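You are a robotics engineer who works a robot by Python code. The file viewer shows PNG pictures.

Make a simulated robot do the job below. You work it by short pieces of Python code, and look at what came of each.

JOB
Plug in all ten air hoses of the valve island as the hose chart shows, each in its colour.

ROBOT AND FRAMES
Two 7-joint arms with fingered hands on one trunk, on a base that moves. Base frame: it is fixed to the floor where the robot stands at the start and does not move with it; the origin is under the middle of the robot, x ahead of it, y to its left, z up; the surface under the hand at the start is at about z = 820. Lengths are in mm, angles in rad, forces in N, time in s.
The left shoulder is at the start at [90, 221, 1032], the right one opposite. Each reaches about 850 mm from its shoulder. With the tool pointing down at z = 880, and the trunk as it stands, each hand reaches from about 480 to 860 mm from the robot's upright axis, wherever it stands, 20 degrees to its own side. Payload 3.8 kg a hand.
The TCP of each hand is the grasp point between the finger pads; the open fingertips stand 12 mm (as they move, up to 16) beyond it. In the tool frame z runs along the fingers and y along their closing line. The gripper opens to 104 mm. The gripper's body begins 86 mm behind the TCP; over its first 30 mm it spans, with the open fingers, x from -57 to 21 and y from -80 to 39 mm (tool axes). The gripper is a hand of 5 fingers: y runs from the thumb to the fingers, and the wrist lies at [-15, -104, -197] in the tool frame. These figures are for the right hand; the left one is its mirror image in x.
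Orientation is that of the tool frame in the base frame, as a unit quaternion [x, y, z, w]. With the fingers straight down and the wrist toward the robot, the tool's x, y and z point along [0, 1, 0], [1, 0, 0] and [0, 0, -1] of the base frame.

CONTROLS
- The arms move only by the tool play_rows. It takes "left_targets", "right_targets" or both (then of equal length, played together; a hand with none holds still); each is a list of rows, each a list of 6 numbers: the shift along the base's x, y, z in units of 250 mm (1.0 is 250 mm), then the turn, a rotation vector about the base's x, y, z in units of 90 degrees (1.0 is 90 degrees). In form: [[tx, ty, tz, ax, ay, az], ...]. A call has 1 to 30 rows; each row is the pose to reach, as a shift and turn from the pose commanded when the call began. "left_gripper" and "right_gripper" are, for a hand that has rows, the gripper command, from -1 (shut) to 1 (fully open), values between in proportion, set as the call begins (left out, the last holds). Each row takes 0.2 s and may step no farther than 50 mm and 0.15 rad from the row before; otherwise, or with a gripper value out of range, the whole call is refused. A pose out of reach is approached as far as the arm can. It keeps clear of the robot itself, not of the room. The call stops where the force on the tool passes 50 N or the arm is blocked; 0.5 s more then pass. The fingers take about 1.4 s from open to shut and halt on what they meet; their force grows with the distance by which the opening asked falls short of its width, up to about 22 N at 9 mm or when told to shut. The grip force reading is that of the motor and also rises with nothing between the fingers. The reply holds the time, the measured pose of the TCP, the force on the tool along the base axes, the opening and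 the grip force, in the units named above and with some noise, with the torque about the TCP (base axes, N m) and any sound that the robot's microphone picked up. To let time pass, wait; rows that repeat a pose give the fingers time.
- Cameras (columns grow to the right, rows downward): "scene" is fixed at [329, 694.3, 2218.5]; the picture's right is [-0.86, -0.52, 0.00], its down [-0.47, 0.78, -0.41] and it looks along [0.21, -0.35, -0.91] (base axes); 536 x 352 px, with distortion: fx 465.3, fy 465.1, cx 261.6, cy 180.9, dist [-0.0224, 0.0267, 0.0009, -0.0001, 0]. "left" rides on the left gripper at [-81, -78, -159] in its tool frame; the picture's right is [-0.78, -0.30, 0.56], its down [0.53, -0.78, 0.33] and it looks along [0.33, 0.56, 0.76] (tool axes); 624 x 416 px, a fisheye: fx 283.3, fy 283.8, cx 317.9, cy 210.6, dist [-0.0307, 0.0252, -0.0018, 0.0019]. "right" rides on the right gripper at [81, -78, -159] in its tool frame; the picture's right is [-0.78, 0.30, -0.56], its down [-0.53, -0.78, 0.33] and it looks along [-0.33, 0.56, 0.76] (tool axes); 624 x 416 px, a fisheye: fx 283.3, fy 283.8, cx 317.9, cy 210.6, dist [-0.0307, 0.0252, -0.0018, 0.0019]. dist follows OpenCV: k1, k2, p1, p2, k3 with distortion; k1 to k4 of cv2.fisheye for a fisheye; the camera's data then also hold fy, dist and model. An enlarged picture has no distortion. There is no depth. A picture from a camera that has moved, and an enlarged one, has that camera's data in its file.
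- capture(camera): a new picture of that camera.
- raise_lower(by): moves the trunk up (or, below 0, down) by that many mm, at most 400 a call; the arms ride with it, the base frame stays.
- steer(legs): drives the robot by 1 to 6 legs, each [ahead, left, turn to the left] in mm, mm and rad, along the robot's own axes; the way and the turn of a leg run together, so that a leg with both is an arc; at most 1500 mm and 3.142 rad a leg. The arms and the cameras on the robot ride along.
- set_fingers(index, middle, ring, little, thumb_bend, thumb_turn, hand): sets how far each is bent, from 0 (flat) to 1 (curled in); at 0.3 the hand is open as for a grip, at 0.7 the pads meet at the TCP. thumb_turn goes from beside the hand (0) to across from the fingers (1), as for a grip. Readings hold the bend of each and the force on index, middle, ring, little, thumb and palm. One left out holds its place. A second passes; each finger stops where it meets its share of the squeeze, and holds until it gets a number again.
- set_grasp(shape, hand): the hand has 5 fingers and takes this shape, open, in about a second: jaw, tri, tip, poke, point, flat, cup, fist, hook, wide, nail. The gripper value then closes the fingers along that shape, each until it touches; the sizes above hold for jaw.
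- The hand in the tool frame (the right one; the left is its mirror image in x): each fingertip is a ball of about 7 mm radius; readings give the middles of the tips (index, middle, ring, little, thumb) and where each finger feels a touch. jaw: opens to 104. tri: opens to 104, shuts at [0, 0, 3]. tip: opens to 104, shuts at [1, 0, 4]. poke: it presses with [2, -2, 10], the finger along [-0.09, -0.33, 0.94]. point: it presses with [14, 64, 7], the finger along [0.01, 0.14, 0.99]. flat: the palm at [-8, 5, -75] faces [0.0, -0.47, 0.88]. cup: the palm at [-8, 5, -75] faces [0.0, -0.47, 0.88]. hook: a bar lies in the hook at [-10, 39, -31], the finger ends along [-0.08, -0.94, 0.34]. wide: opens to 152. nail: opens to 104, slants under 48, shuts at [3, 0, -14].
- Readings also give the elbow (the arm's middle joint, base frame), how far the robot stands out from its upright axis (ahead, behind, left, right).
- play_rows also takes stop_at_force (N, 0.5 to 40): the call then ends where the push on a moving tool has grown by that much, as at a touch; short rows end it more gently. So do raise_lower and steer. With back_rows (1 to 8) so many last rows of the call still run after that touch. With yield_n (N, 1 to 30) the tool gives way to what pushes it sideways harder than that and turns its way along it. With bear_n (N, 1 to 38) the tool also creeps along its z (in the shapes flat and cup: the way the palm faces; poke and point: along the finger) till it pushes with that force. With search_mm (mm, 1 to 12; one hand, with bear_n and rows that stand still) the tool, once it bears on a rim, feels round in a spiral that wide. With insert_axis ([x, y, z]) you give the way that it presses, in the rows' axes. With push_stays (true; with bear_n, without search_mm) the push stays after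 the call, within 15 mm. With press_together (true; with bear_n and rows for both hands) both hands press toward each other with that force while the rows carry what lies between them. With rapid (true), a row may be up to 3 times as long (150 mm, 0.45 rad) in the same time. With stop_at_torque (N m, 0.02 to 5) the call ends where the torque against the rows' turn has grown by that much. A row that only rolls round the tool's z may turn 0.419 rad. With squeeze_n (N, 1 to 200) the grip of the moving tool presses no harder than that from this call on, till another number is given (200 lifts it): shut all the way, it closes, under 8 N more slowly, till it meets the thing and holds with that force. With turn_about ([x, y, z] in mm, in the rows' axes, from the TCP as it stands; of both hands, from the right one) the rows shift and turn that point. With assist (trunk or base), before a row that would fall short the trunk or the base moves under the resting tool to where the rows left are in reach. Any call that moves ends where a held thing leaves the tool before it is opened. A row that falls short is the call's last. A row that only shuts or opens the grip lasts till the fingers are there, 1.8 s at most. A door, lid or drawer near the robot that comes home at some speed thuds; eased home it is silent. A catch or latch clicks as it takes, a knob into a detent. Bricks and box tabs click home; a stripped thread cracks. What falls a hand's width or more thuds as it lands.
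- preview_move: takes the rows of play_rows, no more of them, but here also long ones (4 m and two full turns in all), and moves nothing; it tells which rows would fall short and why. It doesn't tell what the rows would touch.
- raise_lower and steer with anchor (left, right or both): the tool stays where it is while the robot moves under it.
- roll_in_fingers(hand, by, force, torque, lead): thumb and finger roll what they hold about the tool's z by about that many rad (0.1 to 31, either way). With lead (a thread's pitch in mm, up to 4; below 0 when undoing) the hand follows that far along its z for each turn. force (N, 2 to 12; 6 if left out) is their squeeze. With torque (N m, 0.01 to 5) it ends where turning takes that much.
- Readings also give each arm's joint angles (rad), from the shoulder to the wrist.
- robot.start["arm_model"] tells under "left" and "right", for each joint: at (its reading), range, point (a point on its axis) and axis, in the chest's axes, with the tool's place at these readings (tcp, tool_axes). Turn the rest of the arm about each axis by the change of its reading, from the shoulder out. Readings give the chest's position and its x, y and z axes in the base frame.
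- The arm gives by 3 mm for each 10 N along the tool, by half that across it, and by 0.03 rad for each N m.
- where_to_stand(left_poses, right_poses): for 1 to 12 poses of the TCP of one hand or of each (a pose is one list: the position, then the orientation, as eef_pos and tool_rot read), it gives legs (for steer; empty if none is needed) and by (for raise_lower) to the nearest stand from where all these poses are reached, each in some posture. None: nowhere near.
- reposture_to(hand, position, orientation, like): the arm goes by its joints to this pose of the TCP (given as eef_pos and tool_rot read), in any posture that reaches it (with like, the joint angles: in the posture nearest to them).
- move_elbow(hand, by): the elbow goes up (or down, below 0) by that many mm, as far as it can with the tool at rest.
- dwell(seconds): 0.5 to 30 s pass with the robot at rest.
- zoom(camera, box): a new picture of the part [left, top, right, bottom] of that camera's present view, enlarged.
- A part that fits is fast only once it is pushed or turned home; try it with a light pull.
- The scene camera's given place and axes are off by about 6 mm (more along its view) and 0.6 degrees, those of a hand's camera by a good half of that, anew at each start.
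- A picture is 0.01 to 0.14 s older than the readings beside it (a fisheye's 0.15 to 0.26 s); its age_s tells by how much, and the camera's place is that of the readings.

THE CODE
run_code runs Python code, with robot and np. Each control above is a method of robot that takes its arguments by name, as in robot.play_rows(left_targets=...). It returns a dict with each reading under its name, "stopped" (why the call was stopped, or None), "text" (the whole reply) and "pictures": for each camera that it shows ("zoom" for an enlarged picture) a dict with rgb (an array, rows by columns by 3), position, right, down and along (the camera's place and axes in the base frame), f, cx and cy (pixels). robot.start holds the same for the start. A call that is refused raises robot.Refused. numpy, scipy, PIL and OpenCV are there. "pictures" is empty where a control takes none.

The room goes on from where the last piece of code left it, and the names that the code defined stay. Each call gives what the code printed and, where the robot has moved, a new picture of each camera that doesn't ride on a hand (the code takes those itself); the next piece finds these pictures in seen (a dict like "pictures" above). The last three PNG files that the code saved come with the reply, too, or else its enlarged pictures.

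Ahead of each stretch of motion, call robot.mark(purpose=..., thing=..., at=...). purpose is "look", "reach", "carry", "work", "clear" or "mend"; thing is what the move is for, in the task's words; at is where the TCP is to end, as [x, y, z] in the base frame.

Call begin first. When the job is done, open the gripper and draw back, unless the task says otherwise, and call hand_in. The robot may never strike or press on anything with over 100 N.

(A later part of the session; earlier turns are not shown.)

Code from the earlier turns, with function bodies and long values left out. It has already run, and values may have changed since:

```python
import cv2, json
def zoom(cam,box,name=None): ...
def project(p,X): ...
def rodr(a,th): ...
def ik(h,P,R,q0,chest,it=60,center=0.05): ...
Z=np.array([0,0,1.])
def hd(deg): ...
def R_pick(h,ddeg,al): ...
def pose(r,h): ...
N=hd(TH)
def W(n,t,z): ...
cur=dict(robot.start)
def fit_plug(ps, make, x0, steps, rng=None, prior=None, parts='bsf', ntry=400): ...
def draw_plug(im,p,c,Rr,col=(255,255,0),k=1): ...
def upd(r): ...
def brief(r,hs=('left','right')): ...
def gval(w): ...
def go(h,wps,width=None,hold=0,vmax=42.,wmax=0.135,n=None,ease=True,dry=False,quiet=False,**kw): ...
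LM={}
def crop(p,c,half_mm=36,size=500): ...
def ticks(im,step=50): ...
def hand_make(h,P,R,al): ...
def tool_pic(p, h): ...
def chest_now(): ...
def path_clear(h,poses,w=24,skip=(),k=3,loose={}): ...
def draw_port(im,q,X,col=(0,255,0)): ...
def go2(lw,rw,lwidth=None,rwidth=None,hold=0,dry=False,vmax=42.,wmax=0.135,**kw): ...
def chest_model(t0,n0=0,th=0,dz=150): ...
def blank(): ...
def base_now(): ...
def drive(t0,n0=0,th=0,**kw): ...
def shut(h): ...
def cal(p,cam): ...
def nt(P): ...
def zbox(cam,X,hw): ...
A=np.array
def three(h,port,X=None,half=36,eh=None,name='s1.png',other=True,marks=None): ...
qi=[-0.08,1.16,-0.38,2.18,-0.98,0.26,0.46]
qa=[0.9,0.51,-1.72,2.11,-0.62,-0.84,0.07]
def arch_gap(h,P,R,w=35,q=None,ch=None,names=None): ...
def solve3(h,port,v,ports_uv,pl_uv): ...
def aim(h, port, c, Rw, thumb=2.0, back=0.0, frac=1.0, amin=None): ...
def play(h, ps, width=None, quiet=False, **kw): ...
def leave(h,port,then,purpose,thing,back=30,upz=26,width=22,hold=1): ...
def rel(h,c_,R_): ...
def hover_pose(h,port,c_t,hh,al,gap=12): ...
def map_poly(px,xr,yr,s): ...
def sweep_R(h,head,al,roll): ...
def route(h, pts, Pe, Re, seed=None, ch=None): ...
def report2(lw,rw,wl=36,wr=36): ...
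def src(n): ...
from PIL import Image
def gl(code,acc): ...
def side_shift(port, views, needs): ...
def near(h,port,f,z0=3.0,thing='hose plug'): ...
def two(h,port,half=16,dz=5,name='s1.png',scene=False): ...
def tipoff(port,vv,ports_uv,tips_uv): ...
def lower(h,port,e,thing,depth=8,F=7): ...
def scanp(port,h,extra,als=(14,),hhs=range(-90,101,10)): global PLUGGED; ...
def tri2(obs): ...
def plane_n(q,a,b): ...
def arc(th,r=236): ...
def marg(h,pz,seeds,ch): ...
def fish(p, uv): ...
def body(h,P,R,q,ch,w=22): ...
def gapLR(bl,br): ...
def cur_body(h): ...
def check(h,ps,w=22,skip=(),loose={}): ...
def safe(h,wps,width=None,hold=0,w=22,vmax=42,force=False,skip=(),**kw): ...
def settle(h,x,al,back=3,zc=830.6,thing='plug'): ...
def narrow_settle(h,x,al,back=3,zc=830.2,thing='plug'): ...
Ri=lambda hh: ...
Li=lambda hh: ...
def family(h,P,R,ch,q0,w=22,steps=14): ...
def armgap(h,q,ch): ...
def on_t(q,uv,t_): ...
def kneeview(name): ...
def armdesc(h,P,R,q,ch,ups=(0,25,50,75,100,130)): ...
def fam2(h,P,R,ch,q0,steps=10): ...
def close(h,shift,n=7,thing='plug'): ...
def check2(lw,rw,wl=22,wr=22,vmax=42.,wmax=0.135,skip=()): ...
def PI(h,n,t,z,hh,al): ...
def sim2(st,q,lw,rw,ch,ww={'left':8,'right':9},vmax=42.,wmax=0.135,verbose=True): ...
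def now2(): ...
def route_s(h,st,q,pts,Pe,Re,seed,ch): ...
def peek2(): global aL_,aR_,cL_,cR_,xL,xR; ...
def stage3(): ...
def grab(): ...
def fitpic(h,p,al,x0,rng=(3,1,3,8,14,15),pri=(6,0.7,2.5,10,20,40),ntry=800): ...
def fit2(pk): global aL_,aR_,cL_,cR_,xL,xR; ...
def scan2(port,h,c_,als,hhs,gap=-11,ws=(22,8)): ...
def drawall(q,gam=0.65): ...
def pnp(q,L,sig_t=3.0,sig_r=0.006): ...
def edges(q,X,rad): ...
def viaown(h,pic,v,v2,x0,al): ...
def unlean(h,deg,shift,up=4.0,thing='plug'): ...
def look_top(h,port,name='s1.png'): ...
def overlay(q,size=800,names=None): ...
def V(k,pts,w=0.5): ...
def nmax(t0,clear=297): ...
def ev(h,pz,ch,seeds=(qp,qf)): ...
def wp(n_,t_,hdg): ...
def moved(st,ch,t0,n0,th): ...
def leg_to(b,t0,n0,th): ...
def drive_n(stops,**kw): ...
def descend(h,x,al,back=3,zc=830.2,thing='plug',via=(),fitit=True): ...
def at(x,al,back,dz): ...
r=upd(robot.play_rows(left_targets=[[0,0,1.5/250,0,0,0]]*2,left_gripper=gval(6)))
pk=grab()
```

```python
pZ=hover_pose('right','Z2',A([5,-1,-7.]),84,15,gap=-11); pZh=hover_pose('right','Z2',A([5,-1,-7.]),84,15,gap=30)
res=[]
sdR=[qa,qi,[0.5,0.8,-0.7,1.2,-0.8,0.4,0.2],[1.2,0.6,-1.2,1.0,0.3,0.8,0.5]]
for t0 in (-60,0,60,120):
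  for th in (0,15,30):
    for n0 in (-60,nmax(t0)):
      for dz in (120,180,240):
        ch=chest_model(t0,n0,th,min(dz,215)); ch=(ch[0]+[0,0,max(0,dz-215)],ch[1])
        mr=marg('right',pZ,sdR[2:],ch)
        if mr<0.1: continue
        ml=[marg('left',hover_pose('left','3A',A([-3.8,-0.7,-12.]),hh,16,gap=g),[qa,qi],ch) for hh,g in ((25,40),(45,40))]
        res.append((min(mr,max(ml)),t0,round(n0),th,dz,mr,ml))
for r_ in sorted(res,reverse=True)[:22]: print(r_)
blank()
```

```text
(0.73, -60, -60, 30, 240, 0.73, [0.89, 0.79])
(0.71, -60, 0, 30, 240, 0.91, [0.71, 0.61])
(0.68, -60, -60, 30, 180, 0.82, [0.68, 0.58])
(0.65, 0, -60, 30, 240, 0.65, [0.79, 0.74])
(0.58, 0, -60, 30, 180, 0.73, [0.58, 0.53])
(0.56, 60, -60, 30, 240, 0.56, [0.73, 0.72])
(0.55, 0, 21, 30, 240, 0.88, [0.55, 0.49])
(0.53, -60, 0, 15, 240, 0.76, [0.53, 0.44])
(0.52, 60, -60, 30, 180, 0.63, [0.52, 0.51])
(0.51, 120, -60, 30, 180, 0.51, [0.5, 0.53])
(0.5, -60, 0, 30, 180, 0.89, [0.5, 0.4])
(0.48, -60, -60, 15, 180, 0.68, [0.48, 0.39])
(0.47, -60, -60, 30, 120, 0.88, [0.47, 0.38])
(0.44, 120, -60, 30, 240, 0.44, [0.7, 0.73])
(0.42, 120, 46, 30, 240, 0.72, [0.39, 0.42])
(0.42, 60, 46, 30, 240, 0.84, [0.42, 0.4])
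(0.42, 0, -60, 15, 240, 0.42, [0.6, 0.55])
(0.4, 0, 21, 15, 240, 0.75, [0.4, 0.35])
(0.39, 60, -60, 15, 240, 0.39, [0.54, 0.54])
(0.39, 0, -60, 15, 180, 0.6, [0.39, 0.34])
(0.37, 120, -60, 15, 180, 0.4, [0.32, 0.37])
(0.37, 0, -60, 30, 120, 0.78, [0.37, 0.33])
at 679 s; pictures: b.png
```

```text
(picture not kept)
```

```python
st,q=now2(); ch=chest_now(); PLf,RLf=st['left']; PR,RR=st['right']
RL2=R_pick('left',170,10); RR2=R_pick('right',172,10)
lw1=[(PLf+[0,0,25],RLf),(W(530,-45,900),RLf),(W(510,-10,1010),RL2)]; rw1=[(W(535,-203,900),RR),(W(500,-210,990),RR2)]
st1,q1=sim2(st,q,lw1,rw1,ch,ww={'left':10,'right':9})
up=105; ch1=(ch[0]+[0,0,up]-N*12,rodr(rodr(Z,base_now()[2])@A([0,1.,0]),np.radians(-7))@ch[1]); st1={h:(st1[h][0]+[0,0,up],st1[h][1]) for h in st1}
q1={h:ik(h,*st1[h],q1[h],ch1,it=20,center=0.01)[0] for h in q1}
lw2=route_s('left',st1,q1,[(W(510,-5,1160),0.25),(W(515,-20,1220),0.7)],*PI('left',520,-90,1255,0,3),qa,ch1)
rw2=route_s('right',st1,q1,[(W(500,-215,1130),0.25),(W(500,-260,1165),0.7)],*PI('right',500,-400,1160,30,3),qa,ch1)
st2,q2=sim2(st1,q1,lw2,rw2,ch1)
for s_ in np.linspace(0,1,6):
    b=base_now(); t0=-259+s_*219; n0=-9-s_*41; th=3.6+s_*26.4
    s3,c3=moved(st2,ch1,t0,n0,th); print(round(s_,1),{h:(nt(s3[h][0]),arch_gap(h,*s3[h],9,q2[h],c3)[0][:3]) for h in s3})
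lw3=[PI('left',325,335,1180,28,5),PI('left',318,315,1060,30,8),PI('left',335,308,975,30,12)]
rw3=[PI('right',465,20,1120,70,5),PI('right',450,0,1030,82,8),PI('right',440,12,965,85,12)]
st4,q4=sim2(s3,q2,lw3,rw3,c3)
blank()
```

```text
7 rows; hands (58, 'idx', 'idx', 0)
  left margin 0.19 q [ 1.54  0.73 -1.09  1.14  1.97 -1.76 -1.08] fixed [(22.5, 'table', 'idx', 0)] arches [(-12, 'K4', 'arm', [416, 122, 1128], 4), (73, 'B3', 'arm', [393, 159, 1013], 2), (86, 'K3', 'arm', [458, 136, 976], 0)]
  right margin 0.46 q [ 1.39  0.33 -0.96  1.32  1.65 -1.53 -0.58] fixed [(28.7, 'board0', 'palm', 0)] arches [(236, 'K4', 'idx', [370, 30, 962], 4), (289, 'K3', 'idx', [431, 115, 918], 1), (317, 'B3', 'idx', [366, 115, 918], 2)]
left end [ 1.58  1.33 -1.48  2.27  0.47 -0.25 -0.39] 0 0.24
right end [ 0.63  1.47 -0.79  2.08 -0.05  0.53 -0.12] 0 0.44
20 rows; hands (106, 'idx', 'idx', 0)
  left margin 0.21 q [ 1.41  1.33 -1.3   2.27  0.56 -0.27 -0.51] fixed [(214.5, 'hZ1', 'cam', 19)] arches [(101, 'K4', 'arm', [404, 152, 1153], 0), (185, 'B3', 'arm', [481, 238, 1121], 0), (189, 'K3', 'thumb', [481, 157, 998], 0)]
  right margin 0.15 q [ 0.11  1.24 -0.16  2.08 -0.54  0.59  0.27] fixed [(176.7, 'board5', 'curl', 0)] arches [(278, 'K4', 'idx', [380, 52, 1000], 0), (338, 'K3', 'idx', [454, 133, 971], 0), (357, 'B3', 'idx', [379, 144, 991], 0)]
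0.0 {'left': ([520, -90, 1255], (128, 'K4', 'cam')), 'right': ([500, -400, 1160], (453, 'K4', 'idx'))}
0.2 {'left': ([494, 2, 1255], (96, 'K4', 'cam')), 'right': ([502, -308, 1160], (377, 'K4', 'idx'))}
0.4 {'left': ([463, 92, 1255], (81, 'K4', 'thumb')), 'right': ([501, -216, 1160], (302, 'K4', 'idx'))}
0.6 {'left': ([429, 180, 1255], (90, 'K4', 'idx')), 'right': ([494, -124, 1160], (232, 'K4', 'idx'))}
0.8 {'left': ([390, 265, 1255], (107, 'K4', 'idx')), 'right': ([483, -32, 1160], (150, 'K4', 'idx'))}
1.0 {'left': ([348, 347, 1255], (124, 'K2', 'thumb')), 'right': ([468, 60, 1160], (64, 'K4', 'idx'))}
9 rows; hands (259, 'idx', 'idx', 8)
  left margin 0.14 q [ 0.45  1.05 -1.05  2.1  -0.74 -0.31  0.22] fixed [(67.1, 'h2A', 'thumb', 8)] arches [(71, 'B2', 'thumb', [372, 352, 937], 8), (81, 'B3', 'thumb', [378, 380, 981], 8), (85, 'K2', 'idx', [425, 284, 991], 8)]
  right margin 0.48 q [ 0.3   0.98 -0.51  1.49 -0.69  1.39 -0.04] fixed [(51.6, 'hZ1', 'idx', 8)] arches [(46, 'K4', 'idx', [370, 30, 962], 8), (116, 'K3', 'idx', [433, 117, 925], 8), (126, 'B3', 'idx', [367, 120, 939], 8)]
at 679 s; pictures: b.png
```

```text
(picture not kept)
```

```python
lw1=[(PLf+[-2,0,22],RLf),(W(505,-58,885),R_pick('left',167,12))]; rw1=[(W(535,-203,885),RR),(W(508,-208,910),RR2)]
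robot.mark(purpose='carry',thing='blue hose (3A-Z2)',at=[float(v) for v in lw1[-1][0]])
sim2(st,q,lw1,rw1,ch,ww={'left':10,'right':9}); go2(lw1,rw1,vmax=30)
brief(upd(robot.raise_lower(by=105))); print(cur['trunk travel left (down, up)'])
pk=grab(); Image.fromarray(zoom('scene',[260,20,460,200])['rgb']).save('s2.png'); fit2(pk)
```

```text
3 rows; hands (57, 'idx', 'idx', 0)
  left margin 0.25 q [ 1.23  0.6  -0.94  1.15  1.75 -1.67 -1.15] fixed [(34.5, 'table', 'idx', 0)] arches [(-11, 'K4', 'arm', [391, 88, 1036], 1), (52, 'B3', 'arm', [383, 148, 997], 2), (76, 'K3', 'arm', [463, 140, 981], 1)]
  right margin 0.48 q [ 1.21  0.28 -0.89  1.26  1.49 -1.5  -0.7 ] fixed [(39.0, 'board0', 'palm', 0)] arches [(228, 'K4', 'idx', [367, 22, 933], 2), (284, 'K3', 'idx', [431, 115, 918], 2), (308, 'B3', 'idx', [366, 115, 918], 2)]
t 680.6 stopped None
  left pos [487.9, -142.3, 884.8] F [-1.0, -0.3, -0.3] w 7.5 ff [9.7, 0.1, 0.0, 0.0, 9.7, 0.0] q [1.2, 0.58, -0.86, 1.16, 1.7, -1.71, -1.13]
  right pos [464.9, -290.8, 910.0] F [0.3, 0.4, 1.3] w 8.3 ff [21.1, 0.0, 0.0, 0.1, 19.5, 0.0] q [1.16, 0.24, -0.79, 1.27, 1.4, -1.57, -0.69]
  > left_touch: [[-3.1, 6.3, -15.6], -, -, -, [-2.3, -7.9, -14.5]]
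  > right_touch: [[1.6, 6.0, -10.0], -, -, -, [4.2, -7.9, -11.0]]
  > left joints allow a turn about the tool's z of: [0.698, -4.014]
  > right joints allow a turn about the tool's z of: [3.316, -0.873]
  > stops so far: 3
t 682.7 stopped None
  left pos [487.7, -142.6, 989.1] F [-0.4, -0.1, 0.0] w 7.6 ff [9.0, 0.0, 0.0, 0.0, 8.9, 0.0] q [1.06, 0.36, -0.54, 0.94, 1.35, -1.86, -1.24]
  right pos [466.8, -291.5, 1014.8] F [0.5, 0.5, -0.1] w 8.3 ff [21.3, 0.0, 0.0, 0.1, 19.4, 0.0] q [1.05, 0.1, -0.63, 1.09, 1.23, -1.64, -0.82]
  > left_touch: [[-3.1, 6.0, -15.2], -, -, -, [-2.9, -7.4, -14.1]]
  > right_touch: [[1.3, 6.8, -10.2], -, -, -, [2.9, -8.0, -11.0]]
  > stops so far: 3
[-329.0, 127.0]
left [-0.1  0.6 -1.9 -2.4 -1.5 17.3] score 0.31 centre [ -2.6  -0.1 -10.7] axis [-0.969 -0.042  0.242] alpha 14.0
right [ 3.8  0.5 -4.  -1.7 -0.1 16.3] score 0.31 centre [ 5.8 -1.2 -7.6] axis [0.966 0.03  0.257] alpha 14.9
at 685 s; pictures: scene, s2.png, s1.png
```

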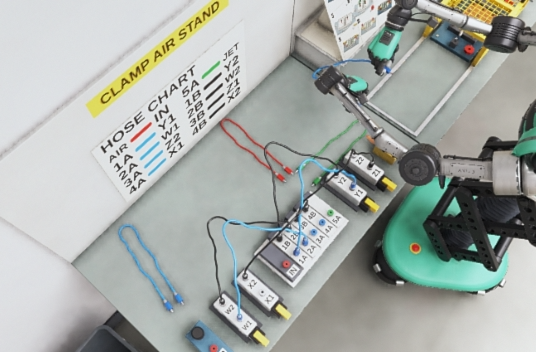

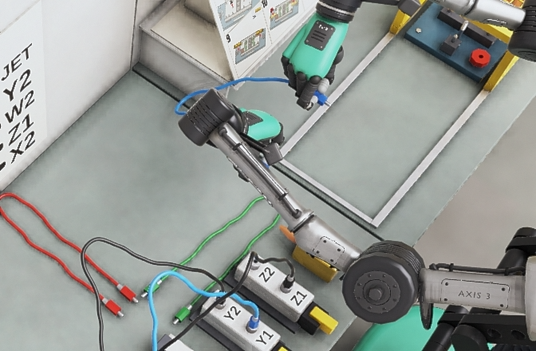

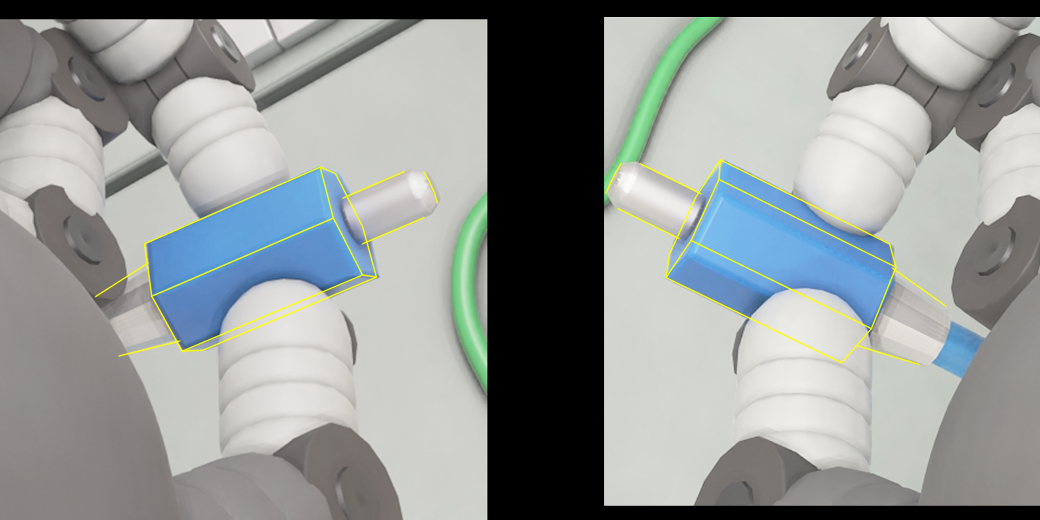

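```python
st1,q1=now2(); ch1=chest_now()
lw2=route_s('left',st1,q1,[(W(500,-50,1085),0.2),(W(505,-45,1200),0.7)],*PI('left',520,-90,1255,0,0),qa,ch1)
rw2=route_s('right',st1,q1,[(W(495,-215,1080),0.2),(W(490,-255,1150),0.7)],*PI('right',500,-400,1160,30,0),qa,ch1)
st2,q2=sim2(st1,q1,lw2,rw2,ch1,ww={'left':8,'right':9}); go2(lw2,rw2,dry=True)
blank()
```

```text
left end [ 1.55  1.3  -1.46  2.22  0.24 -0.22 -0.22] 0 0.29
right end [ 0.37  1.32 -0.45  2.02 -0.27  0.56 -0.  ] 0 0.5
22 rows; hands (58, 'idx', 'idx', 0)
  left margin 0.15 q [ 1.13  1.26 -1.01  2.22  0.59 -0.27 -0.67] fixed [(148.9, 'cZ2', 'thumb', 0)] arches [(43, 'K4', 'arm', [416, 124, 1135], 0), (140, 'B3', 'arm', [403, 170, 1030], 0), (156, 'K3', 'thumb', [463, 140, 981], 0)]
  right margin 0.19 q [ 0.15  1.01 -0.09  2.02 -0.82  0.71  0.41] fixed [(131.9, 'board2', 'curl', 0)] arches [(250, 'K4', 'idx', [373, 36, 975], 0), (309, 'K3', 'idx', [454, 133, 971], 0), (333, 'B3', 'idx', [370, 131, 967], 0)]
22 rows: ['every row is in reach']
at 686 s; pictures: scene, b.png
```

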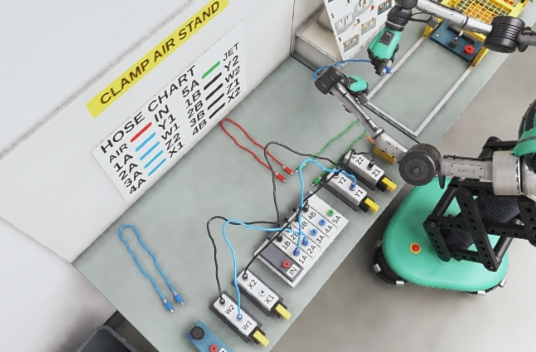

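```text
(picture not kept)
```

```python
q_=cal(zoom('scene',[350,150,536,310]),'scene'); k=1000/q_['rgb'].shape[1]; im=cv2.resize(q_['rgb'],None,fx=k,fy=k,interpolation=cv2.INTER_CUBIC); b=base_now()
for z_,col in ((60,(255,255,0)),(250,(255,0,0))):
    for rad in (280,370):
        u=project(q_,A([[b[0],b[1],z_]+rad*hd(a) for a in range(0,361,5)]))*k; cv2.polylines(im,[u.astype(np.int32)],False,col,1)
    for a in (0,60,120,180):
        u=project(q_,A([[b[0],b[1],z_],[b[0],b[1],z_]+370*hd(a+np.degrees(b[2]))]))*k; cv2.polylines(im,[u.astype(np.int32)],False,col,1)
Image.fromarray(im).save('s1.png'); print(cur['stands out'])
```

```text
[649.0, 347.0, 380.0, 334.0]
at 686 s; pictures: s1.png
```

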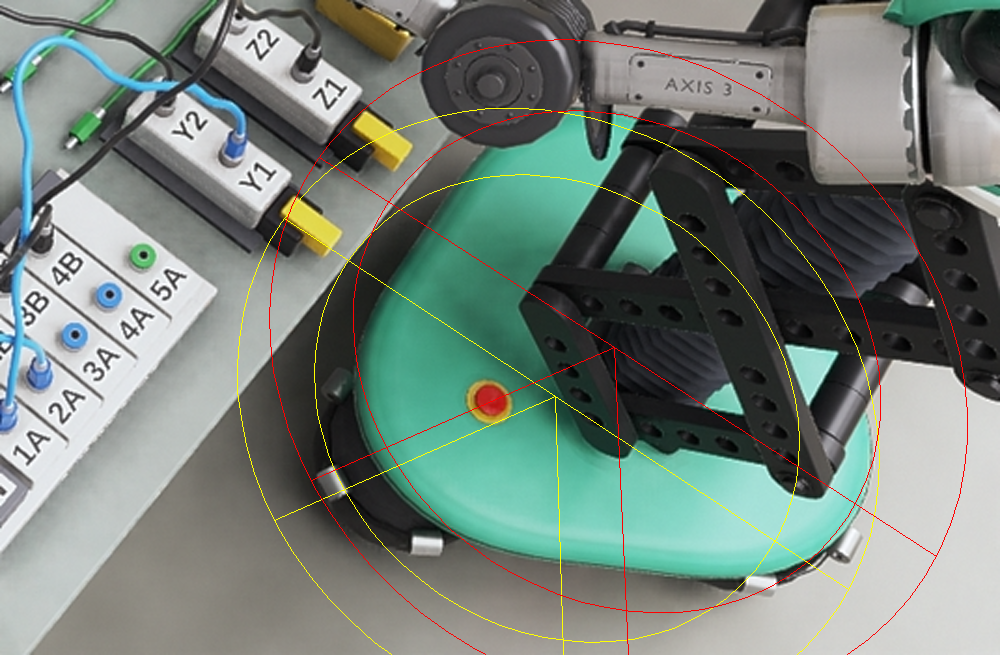

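```python
robot.mark(purpose='carry',thing='blue hose (3A-Z2)',at=[float(v) for v in lw2[-1][0]])
r=go2(lw2,rw2)
pk=grab(); Image.fromarray(zoom('scene',[280,0,536,200])['rgb']).save('s2.png'); fit2(pk)
```

```text
t 691.2 stopped None
  left pos [497.2, -174.5, 1255.0] F [-0.5, 0.7, -0.9] w 7.4 ff [9.7, 0.0, 0.1, 0.0, 9.7, 0.1] q [0.74, 1.11, -0.56, 2.22, 0.92, -0.39, -1.13]
  right pos [423.9, -478.1, 1161.0] F [0.1, -0.5, 0.2] w 7.8 ff [20.0, 0.1, 0.1, 0.0, 19.5, 0.1] q [0.26, 1.24, -0.31, 2.02, -0.43, 0.58, 0.13]
  > left_touch: [[-2.2, 5.8, -14.4], -, -, -, [-2.6, -8.5, -15.5]]
  > right_touch: [[0.0, 5.0, -9.4], -, -, -, [1.2, -8.7, -11.1]]
  > left joints allow a turn about the tool's z of: [3.84, -1.571]
  > right joints allow a turn about the tool's z of: [2.269, -2.269]
  > stops so far: 3
left [ 0.5  0.8 -0.1 -7.8  1.1 21.9] score 0.39 centre [ -3.7   0.1 -12.3] axis [-0.949 -0.136  0.283] alpha 16.4
right [ 3.5  1.4 -4.9 -3.6  4.9 15.2] score 0.33 centre [ 5.3 -2.1 -6.8] axis [0.938 0.062 0.34 ] alpha 19.9
at 693 s; pictures: scene, s2.png, s1.png
```

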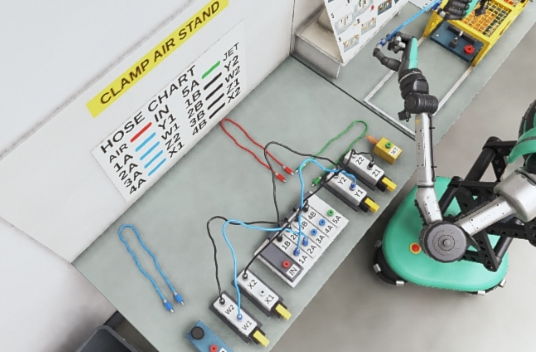

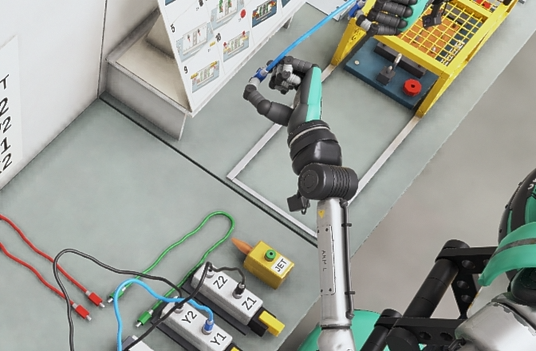

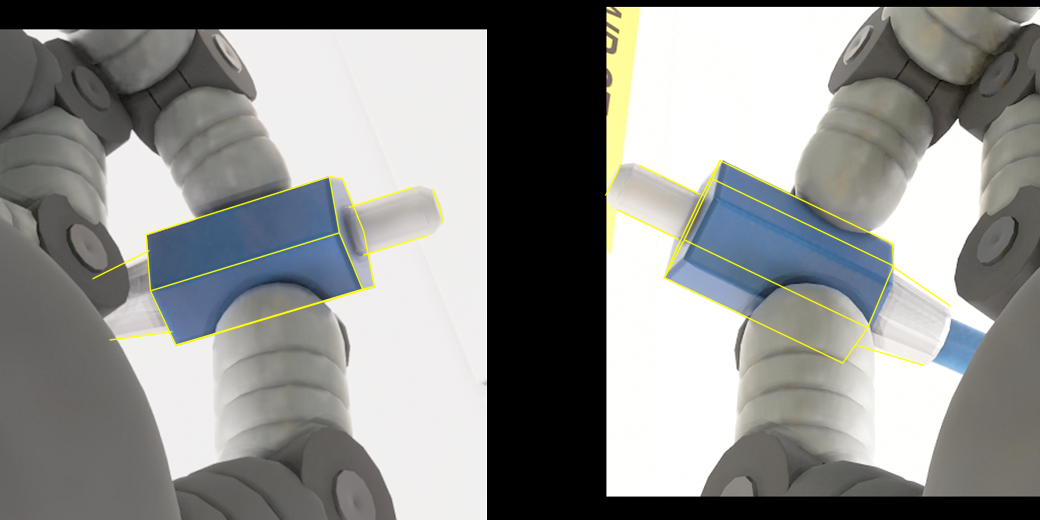

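```python
robot.mark(purpose='carry',thing='blue hose (3A-Z2)',at=[float(v) for v in W(335,308,975)])
drive(-40,-72,30)
print({h:nt(pose(cur,h)[0]) for h in ('left','right')})
Image.fromarray(zoom('scene',[230,40,500,290])['rgb']).save('s2.png')
st3,q3=now2(); c3=chest_now()
lw3=[PI('left',318,330,1180,28,4),PI('left',315,315,1060,30,8),PI('left',335,305,975,32,12)]
rw3=[PI('right',452,20,1120,70,4),PI('right',448,0,1030,82,10),PI('right',436,14,955,85,15)]
st4,q4=sim2(st3,q3,lw3,rw3,c3,ww={'left':8,'right':9})
```

```text
t 695.7 stopped None
  left pos [383.9, 283.7, 1255.2] F [0.3, 0.1, -0.9] w 7.8 ff [9.4, 0.1, 0.0, 0.1, 10.0, 0.1] q [0.74, 1.11, -0.56, 2.22, 0.92, -0.39, -1.13]
  right pos [450.3, -19.6, 1159.8] F [-0.4, -0.6, 0.2] w 7.9 ff [20.4, 0.0, 0.0, 0.0, 20.1, 0.1] q [0.26, 1.24, -0.31, 2.02, -0.43, 0.58, 0.13]
  > left_touch: [[-4.1, 6.7, -13.7], -, -, -, [-3.5, -7.4, -13.7]]
  > right_touch: [[-0.3, 4.3, -9.4], -, -, -, [1.3, -8.6, -10.5]]
  > stops so far: 3
base n,t,th -73.7 -37.8 29.87
{'left': [331, 344, 1255], 'right': [447, 57, 1160]}
9 rows; hands (252, 'idx', 'idx', 8)
  left margin 0.23 q [ 0.16  0.71 -0.59  2.01  0.25 -0.26 -1.04] fixed [(69.3, 'h2A', 'thumb', 8)] arches [(73, 'B2', 'thumb', [372, 352, 937], 8), (84, 'B3', 'thumb', [378, 380, 981], 8), (84, 'K2', 'idx', [425, 284, 991], 8)]
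  right margin 0.54 q [ 0.54  0.95 -0.69  1.33 -0.69  1.41 -0.02] fixed [(44.9, 'hZ1', 'idx', 8)] arches [(41, 'K4', 'idx', [369, 27, 955], 8), (111, 'K3', 'idx', [431, 115, 918], 8), (120, 'B3', 'idx', [367, 119, 932], 8)]
at 697 s; pictures: scene, s2.png
```

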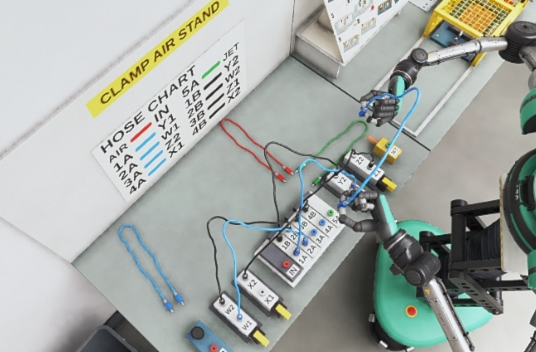

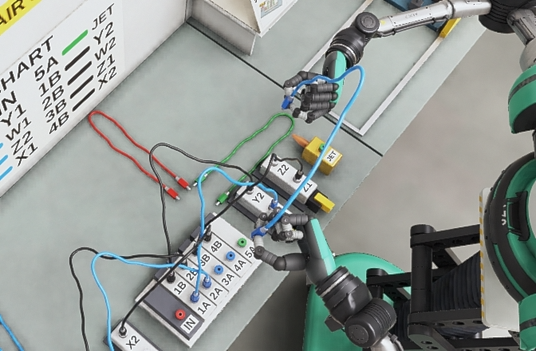

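```python
lw3=[PI('left',318,330,1180,28,12),PI('left',320,315,1060,30,22),PI('left',352,308,965,32,20)]
rw3=[PI('right',452,20,1120,70,10),PI('right',448,0,1030,82,17),PI('right',436,16,950,85,17)]
if check2(lw3,rw3,8,9,vmax=36): go2(lw3,rw3,vmax=36)
pk=grab(); Image.fromarray(zoom('scene',[230,60,470,300])['rgb']).save('s2.png'); fit2(pk)
```

```text
10 rows; hands (248, 'idx', 'idx', 9)
  left margin 0.24 fixed [(52.1, 'h2A', 'thumb', 9), (61.4, 'P2A', 'thumb', 9)] arches [(55, 'B2', 'thumb', [375, 354, 943], 9), (68, 'K2', 'idx', [426, 281, 984], 9), (69, 'B3', 'thumb', [378, 380, 981], 9)]
  right margin 0.54 fixed [(42.6, 'hZ1', 'idx', 9), (48.0, 'PZ1', 'idx', 9)] arches [(39, 'K4', 'idx', [369, 27, 955], 9), (108, 'K3', 'idx', [431, 115, 918], 9), (117, 'B3', 'idx', [367, 119, 932], 9)]
10 rows: ['every row is in reach']
t 702.7 stopped None
  left pos [395.1, 247.7, 964.3] F [0.0, 0.2, -0.5] w 7.0 ff [9.8, 0.0, 0.0, 0.1, 9.9, 0.1] q [0.35, 0.77, -0.73, 1.96, 0.38, -0.37, -0.95]
  right pos [430.3, -56.3, 950.8] F [-0.1, -0.4, -0.7] w 7.7 ff [19.2, 0.0, 0.0, 0.0, 18.0, 0.1] q [0.53, 0.93, -0.66, 1.34, -0.74, 1.41, 0.02]
  > left_touch: [[-4.0, 6.3, -12.5], -, -, -, [-3.5, -8.1, -14.9]]
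  > right_touch: [[2.4, 6.0, -9.5], -, -, -, [2.1, -7.6, -10.8]]
  > left joints allow a turn about the tool's z of: [3.84, -1.396]
  > right joints allow a turn about the tool's z of: [5.76, -2.443]
  > stops so far: 3
left [ 2.6 -0.7  3.3 -4.3  3.  -5.6] score 0.23 centre [ -6.6  -1.4 -15. ] axis [-0.946 -0.074  0.316] alpha 18.4
right [ 4.6  0.9 -5.7 -6.1  5.9 13.2] score 0.29 centre [ 6.2 -1.6 -5.8] axis [0.929 0.106 0.356] alpha 20.8
at 705 s; pictures: scene, s2.png, s1.png
```

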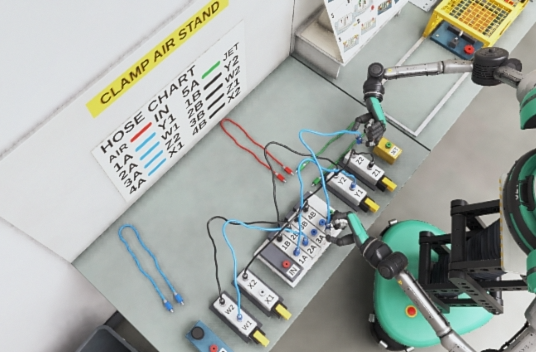

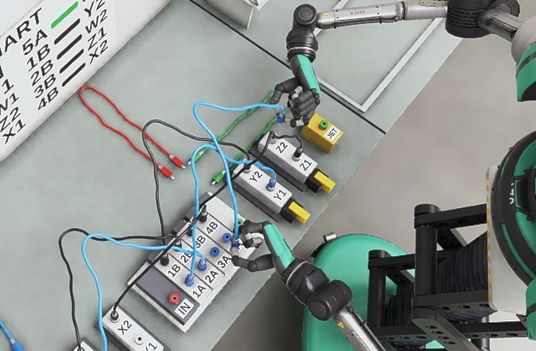

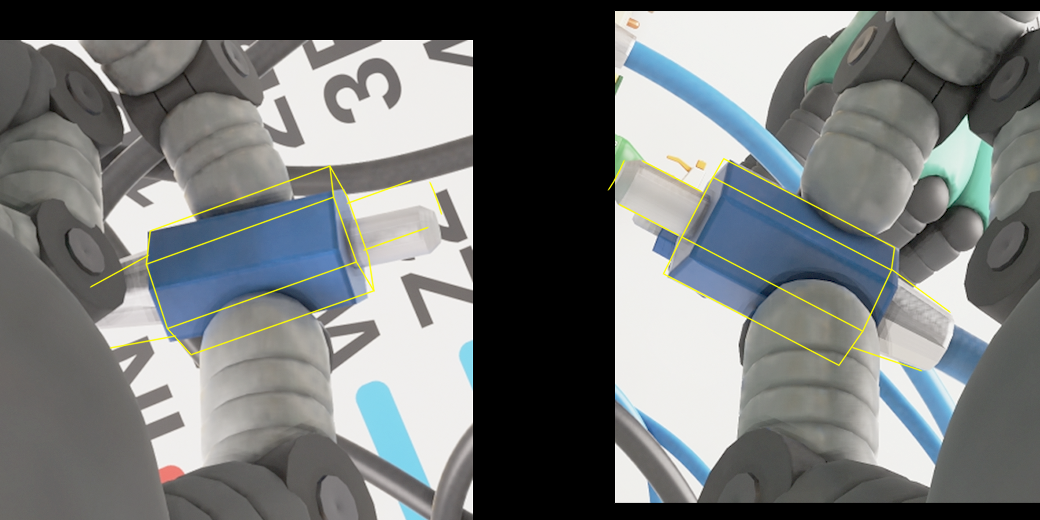

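```python
def fitbest(h,p,al,starts,ntry=500):
    q=tool_pic(p,h); make=hand_make(h,np.zeros(3),np.eye(3),al); best=None
    for x0 in starts:
        x0=A(x0,float); prior=lambda x:0.004*(((x-A([x0[0],0,x0[2],0,0,x[5]]))/A([6,0.7,2.5,12,25,40]))**2).sum()
        x,s=fit_plug([q],make,x0,[1,.5,1,3,3,5],rng=(3,1,2.5,7,10,18),prior=prior,ntry=ntry)
        if best is None or s>best[1]: best=(x,s)
    x,s=best; c,Rr=make(x); cq=crop(q,c,32,520); im=(255*(cq['rgb']/255.)**0.55).astype(np.uint8); draw_plug(im,cq,c,Rr)
    print(h,x.round(1),'score %.2f'%s,'centre',c.round(1),'axis',Rr[:,0].round(3),'alpha %.1f'%np.degrees(np.arcsin(Rr[2,0]))); return c,Rr[:,0],x,im
cL_,aL_,xL,i1=fitbest('left',pk['left'],15.5,[(0,0,-1,y_,a_,r_) for y_,a_ in ((-10,5),(-6,15),(-14,0)) for r_ in (-20,10,35)])
cR_,aR_,xR,i2=fitbest('right',pk['right'],15,[(3,0,-5,y_,a_,r_) for y_,a_ in ((-4,0),(-4,-8)) for r_ in (-10,15)])
Image.fromarray(np.hstack([i1,i2])).save('s1.png')
```

```text
left [  1.7   0.    1.  -12.7   2.4 -34.9] score 0.43 centre [ -5.1  -0.7 -13. ] axis [-0.928 -0.219  0.301] alpha 17.5
right [ 4.2  0.5 -6.7 -1.7 -3.4 -2.5] score 0.35 centre [ 5.6 -1.2 -4.9] axis [0.979 0.03  0.202] alpha 11.6
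at 705 s; pictures: s1.png
```

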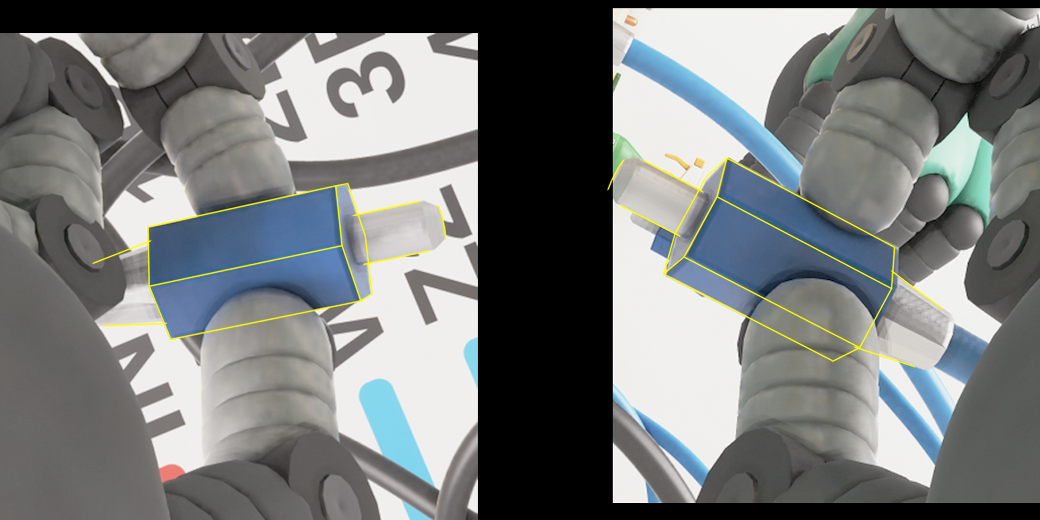

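```python
hr=hover_pose('right','Z2',A([5.6,-1.2,-5.2]),85,14,gap=11)
robot.mark(purpose='carry',thing='blue hose into Z2',at=[float(v) for v in hr[0]])
r=go('right',[hr],vmax=16,hold=1,stop_at_force=8)
v3=three('right','Z2',LM['Z2']+[0,0,22],half=38)
```

```text
t 706.8 stopped None
  right pos [430.0, -46.6, 921.2] F [-0.3, -0.3, 0.2] w 7.8 ff [19.4, 0.0, 0.1, 0.0, 17.9, 0.0] q [0.52, 0.85, -0.68, 1.23, -0.75, 1.43, -0.09]
  > left_touch: [[-4.0, 5.9, -13.3], -, -, -, [-2.7, -7.7, -14.9]]
  > right_touch: [[1.5, 4.6, -8.9], -, -, -, [1.5, -8.2, -11.3]]
  > right joints allow a turn about the tool's z of: [5.934, -2.443]
  > stops so far: 3
at 709 s; pictures: scene, s1.png
```

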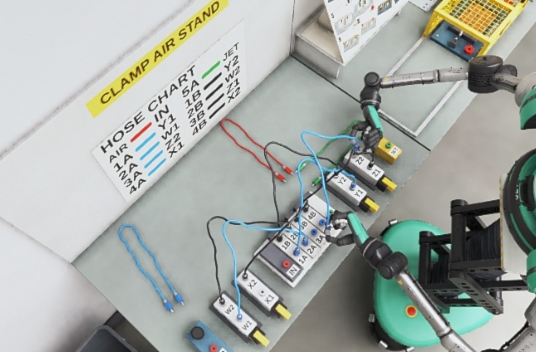

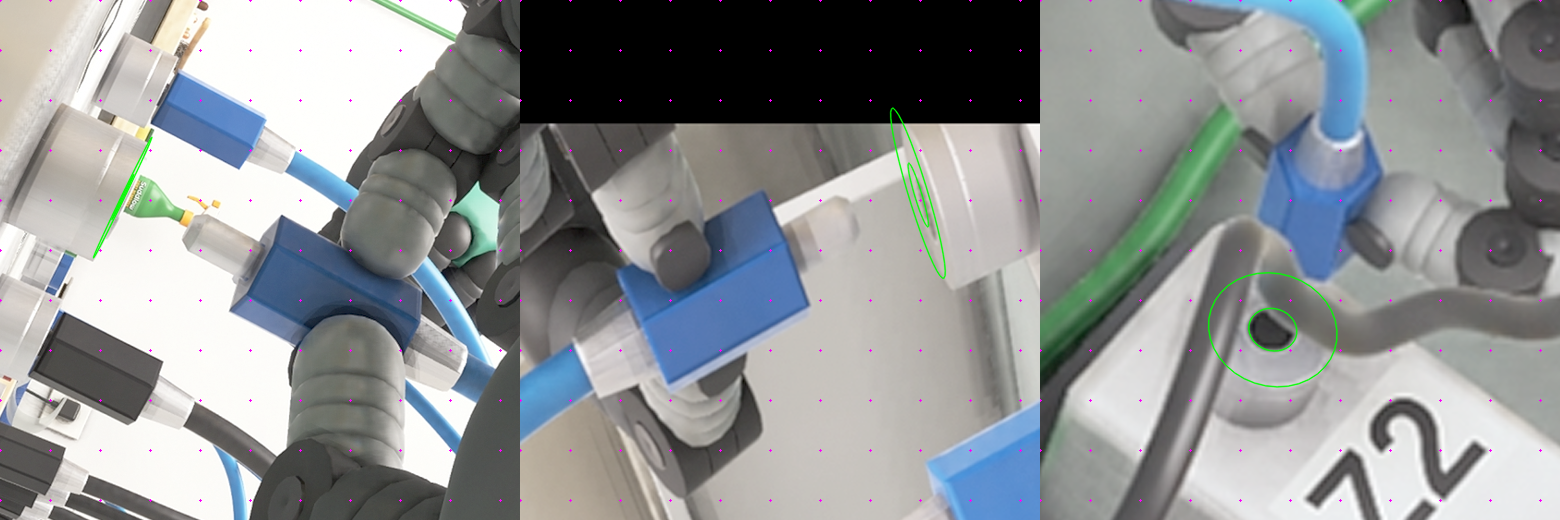

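```python
cw,Rw=solve3('right','Z2',v3,[(120,199),(402,203),(232,331)],[[(187,228),(255,262),None,(460,370)],[(336,215),(267,252),(123,327),(67,366)],[None,None,None,(301,131)]])
P,R=pose(cur,'right'); print('alpha',np.degrees(np.arcsin((R.T@Rw[:,0])[2])))
for bk in (0,-2):
    f=aim('right','Z2',cw,Rw,thumb=1.5,back=bk); print(bk,path_clear('right',[f(3),f(-11)],w=22,skip=('Z2',)),np.degrees(np.arcsin(-f(3)[1][2,2])).round(1),nt(f(-11)[0]+f(-11)[1]@A([81,-78,-159])))
blank()
```

```text
res [-0.9 -0.6 -0.9 -0.1 -1.3 -0.8 -1.   0.2 -0.4 -0.  -0.5  1.2 -1.7 -1.
 -1.2 -0.3]
cam shifts [array([-0.5, -0.1,  0.2]), array([-0.8, -0.6,  0.2]), array([ 0.1, -0.2,  0.1])]
lean fwd,left [1.2, -2.4] tip-port d,left,z [-3.7 -1.4  9.7]
alpha 12.773077024497567
0 [(13.6, 'PZ1', 'idx', 1), (13.6, 'table', 'cam', 1), (20.2, 'cZ1', 'idx', 1)] 12.8 [493, -150, 858]
-2 [(13.0, 'PZ1', 'idx', 1), (19.6, 'table', 'cam', 1), (20.4, 'cZ1', 'idx', 1)] 14.8 [493, -150, 864]
at 709 s; pictures: b.png
```

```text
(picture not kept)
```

```python
f=aim('right','Z2',cw,Rw,thumb=1.5,back=0)
near('right','Z2',f,thing='blue hose')
vv=two('right','Z2')
```

```text
clear [(13.6, 'PZ1', 'idx', 2), (13.6, 'table', 'cam', 2), (20.2, 'cZ1', 'idx', 2)]
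t 710.2 stopped None
  right pos [428.5, -41.5, 915.7] F [0.0, -0.2, -0.4] w 7.8 ff [19.4, 0.0, 0.0, 0.1, 17.9, 0.1] q [0.51, 0.83, -0.67, 1.22, -0.75, 1.43, -0.13]
  > left_touch: [[-2.8, 5.9, -13.8], -, -, -, [-2.6, -7.8, -13.7]]
  > right_touch: [[1.6, 4.1, -9.2], -, -, -, [1.9, -7.8, -11.2]]
  > right joints allow a turn about the tool's z of: [5.934, -5.236]
  > stops so far: 3
at 712 s; pictures: scene, s1.png
```

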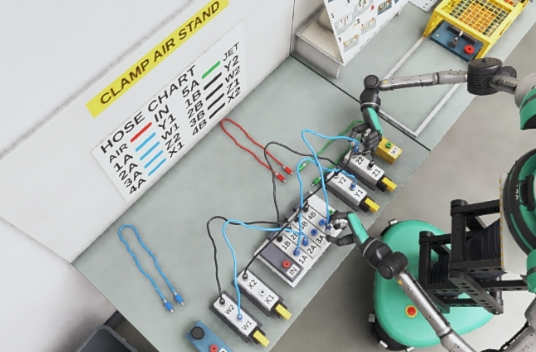

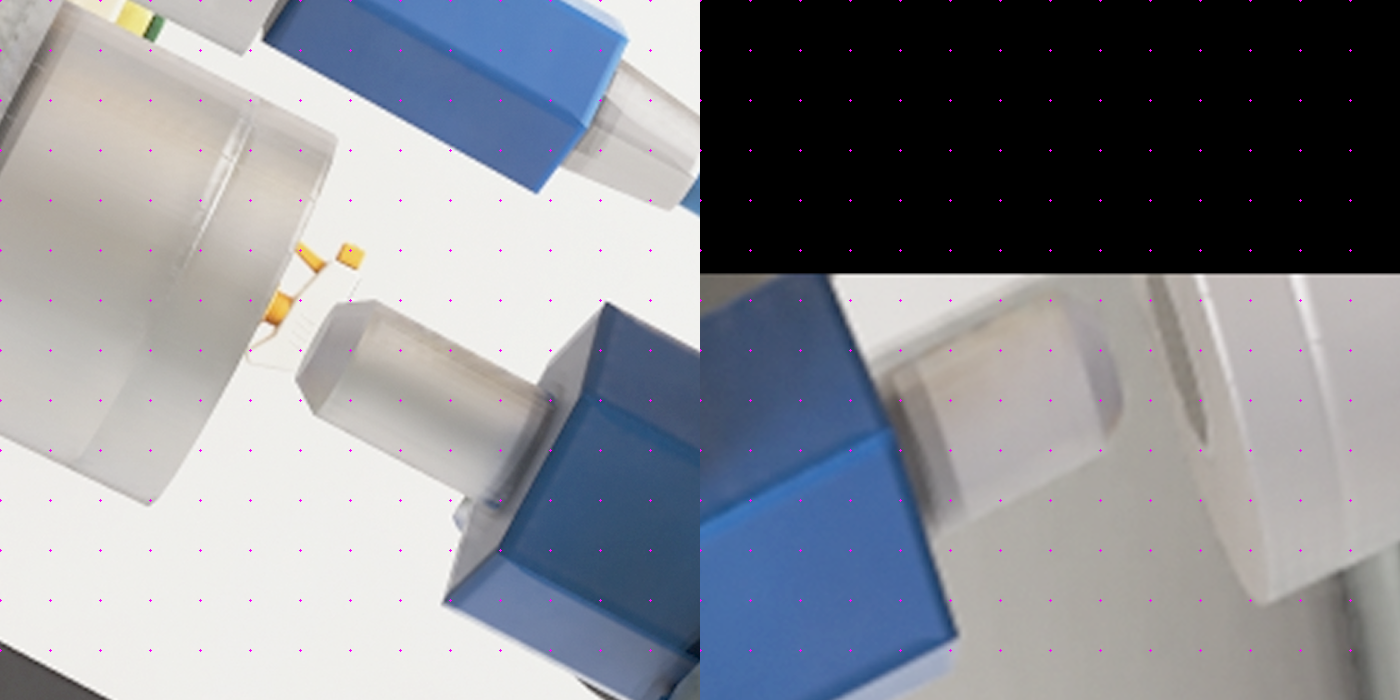

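```python
e=tipoff('Z2',vv,[(243,321.5),(473,353)],[(315,341),(412,358)])
r=lower('right','Z2',e,'blue hose',depth=8,F=7)
vv=two('right','Z2',half=24,dz=10)
```

```text
tip - mouth [-0.62 -0.37  3.03]
t 713.5 stopped stopped in row 4 (right hand): the force on the tool changed by as much as was asked; the commanded pose now lies on the row's line, as far along as the tool got
  right pos [428.4, -41.2, 910.1] F [1.1, -0.8, -1.1] w 7.6 ff [20.6, 0.1, 0.0, 0.1, 20.6, 0.0] q [0.51, 0.82, -0.68, 1.2, -0.76, 1.44, -0.14]
  > left_touch: [[-3.7, 6.2, -13.4], -, -, -, [-3.1, -7.8, -14.3]]
  > right_touch: [[1.9, 5.4, -8.7], -, -, -, [0.3, -8.1, -10.2]]
  > right joints allow a turn about the tool's z of: [5.934, -5.236]
  > stops so far: 3
  > stopped in row 4 (right hand): the force on the tool changed by as much as was asked; the commanded pose now lies on the row's line, as far along as the tool got
tip depth -2.6
at 715 s; pictures: scene, s1.png
```

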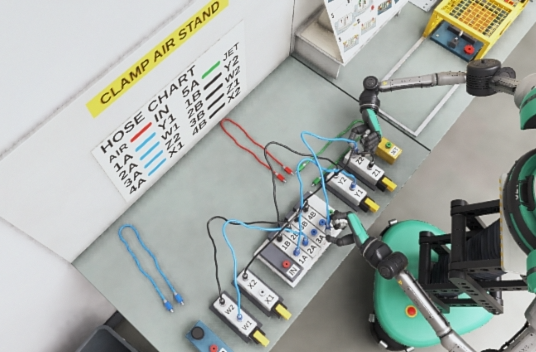

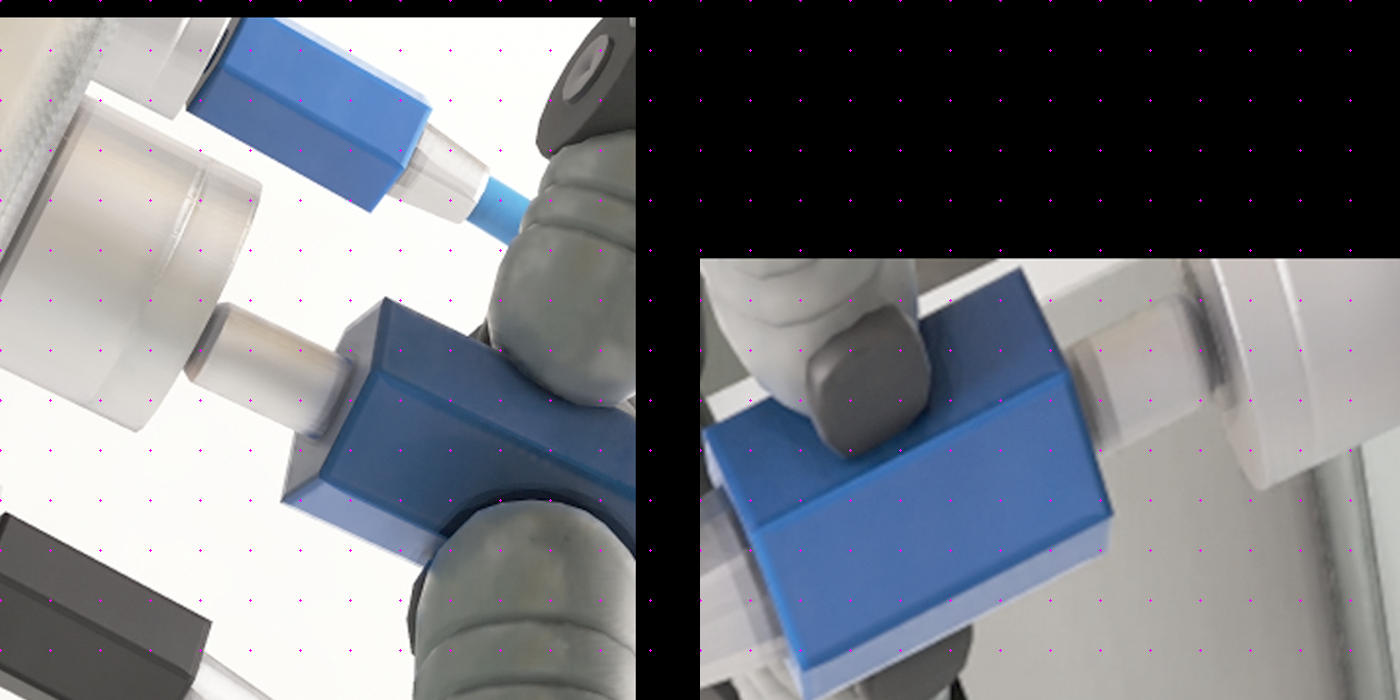

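```python
e=tipoff('Z2',vv,[(198,308),(506,321)],[(188,331),(515,339)])
P,R=pose(cur,'right'); s_=A([-e[0],-e[1],0])
ps=[(P+[0,0,1.2]+0.5*s_,R),(P+[0,0,0.8]+s_,R),(P+s_-[0,0,2],R),(P+s_-[0,0,4.5],R),(P+s_-[0,0,7.5],R)]
r=play('right',ps,stop_at_force=8); print('down',P[2]-cur['right_eef_pos'][2])
vv=two('right','Z2',half=24,dz=10)
```

```text
tip - mouth [ 1.79 -0.64 -0.24]
t 719.4 stopped stopped in row 5 (right hand): the force on the tool changed by as much as was asked; the commanded pose now lies on the row's line, as far along as the tool got
  right pos [427.4, -40.3, 907.8] F [0.9, -0.4, 0.0] w 7.8 ff [19.5, 0.1, 0.0, 0.1, 19.4, 0.0] q [0.51, 0.82, -0.68, 1.2, -0.76, 1.43, -0.14]
  > left_touch: [[-3.0, 6.0, -14.3], -, -, -, [-1.9, -8.4, -15.2]]
  > right_touch: [[3.4, 5.5, -8.3], -, -, -, [2.2, -7.6, -10.4]]
  > right joints allow a turn about the tool's z of: [5.934, -5.236]
  > stops so far: 3
  > stopped in row 5 (right hand): the force on the tool changed by as much as was asked; the commanded pose now lies on the row's line, as far along as the tool got
down 2.300000000000068
at 721 s; pictures: scene, s1.png
```

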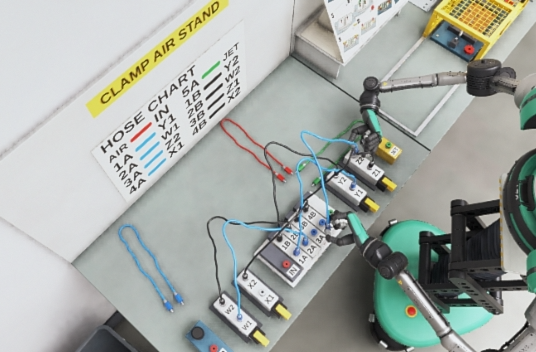

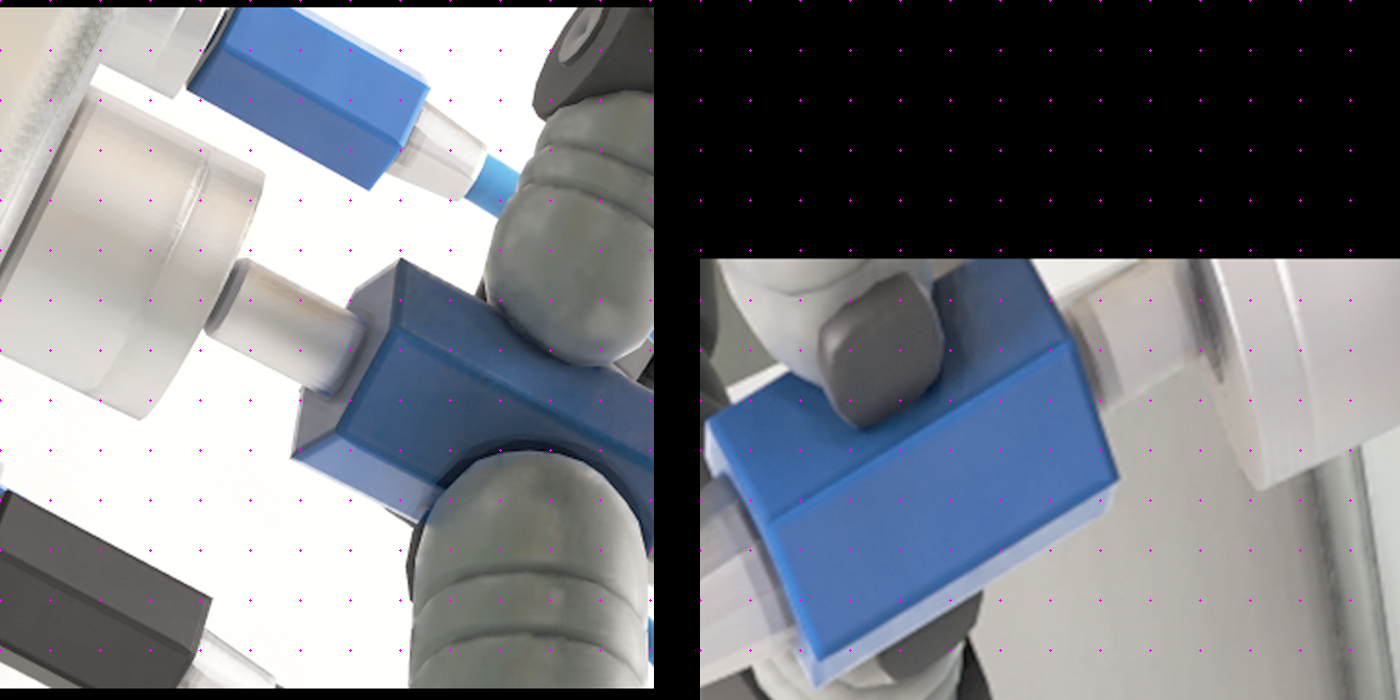

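```python
X=LM['Z2']+[0,0,15]
v3=[crop(zbox('right',X,50),X,32,620),crop(zbox('left',X,36),X,32,620),crop(zbox('scene',X,20),X,32,620)]; ims=[]
for q in v3:
    im=ticks((255*(q['rgb']/255.)**0.65).astype(np.uint8)); draw_port(im,q,LM['Z2']); ims.append(im)
Image.fromarray(np.hstack(ims)).save('s1.png'); print([nt(q['position']) for q in v3])
```

```text
[[492, -142, 863], [155, 284, 941], [213, 735, 2208]]
at 725 s; pictures: s1.png
```

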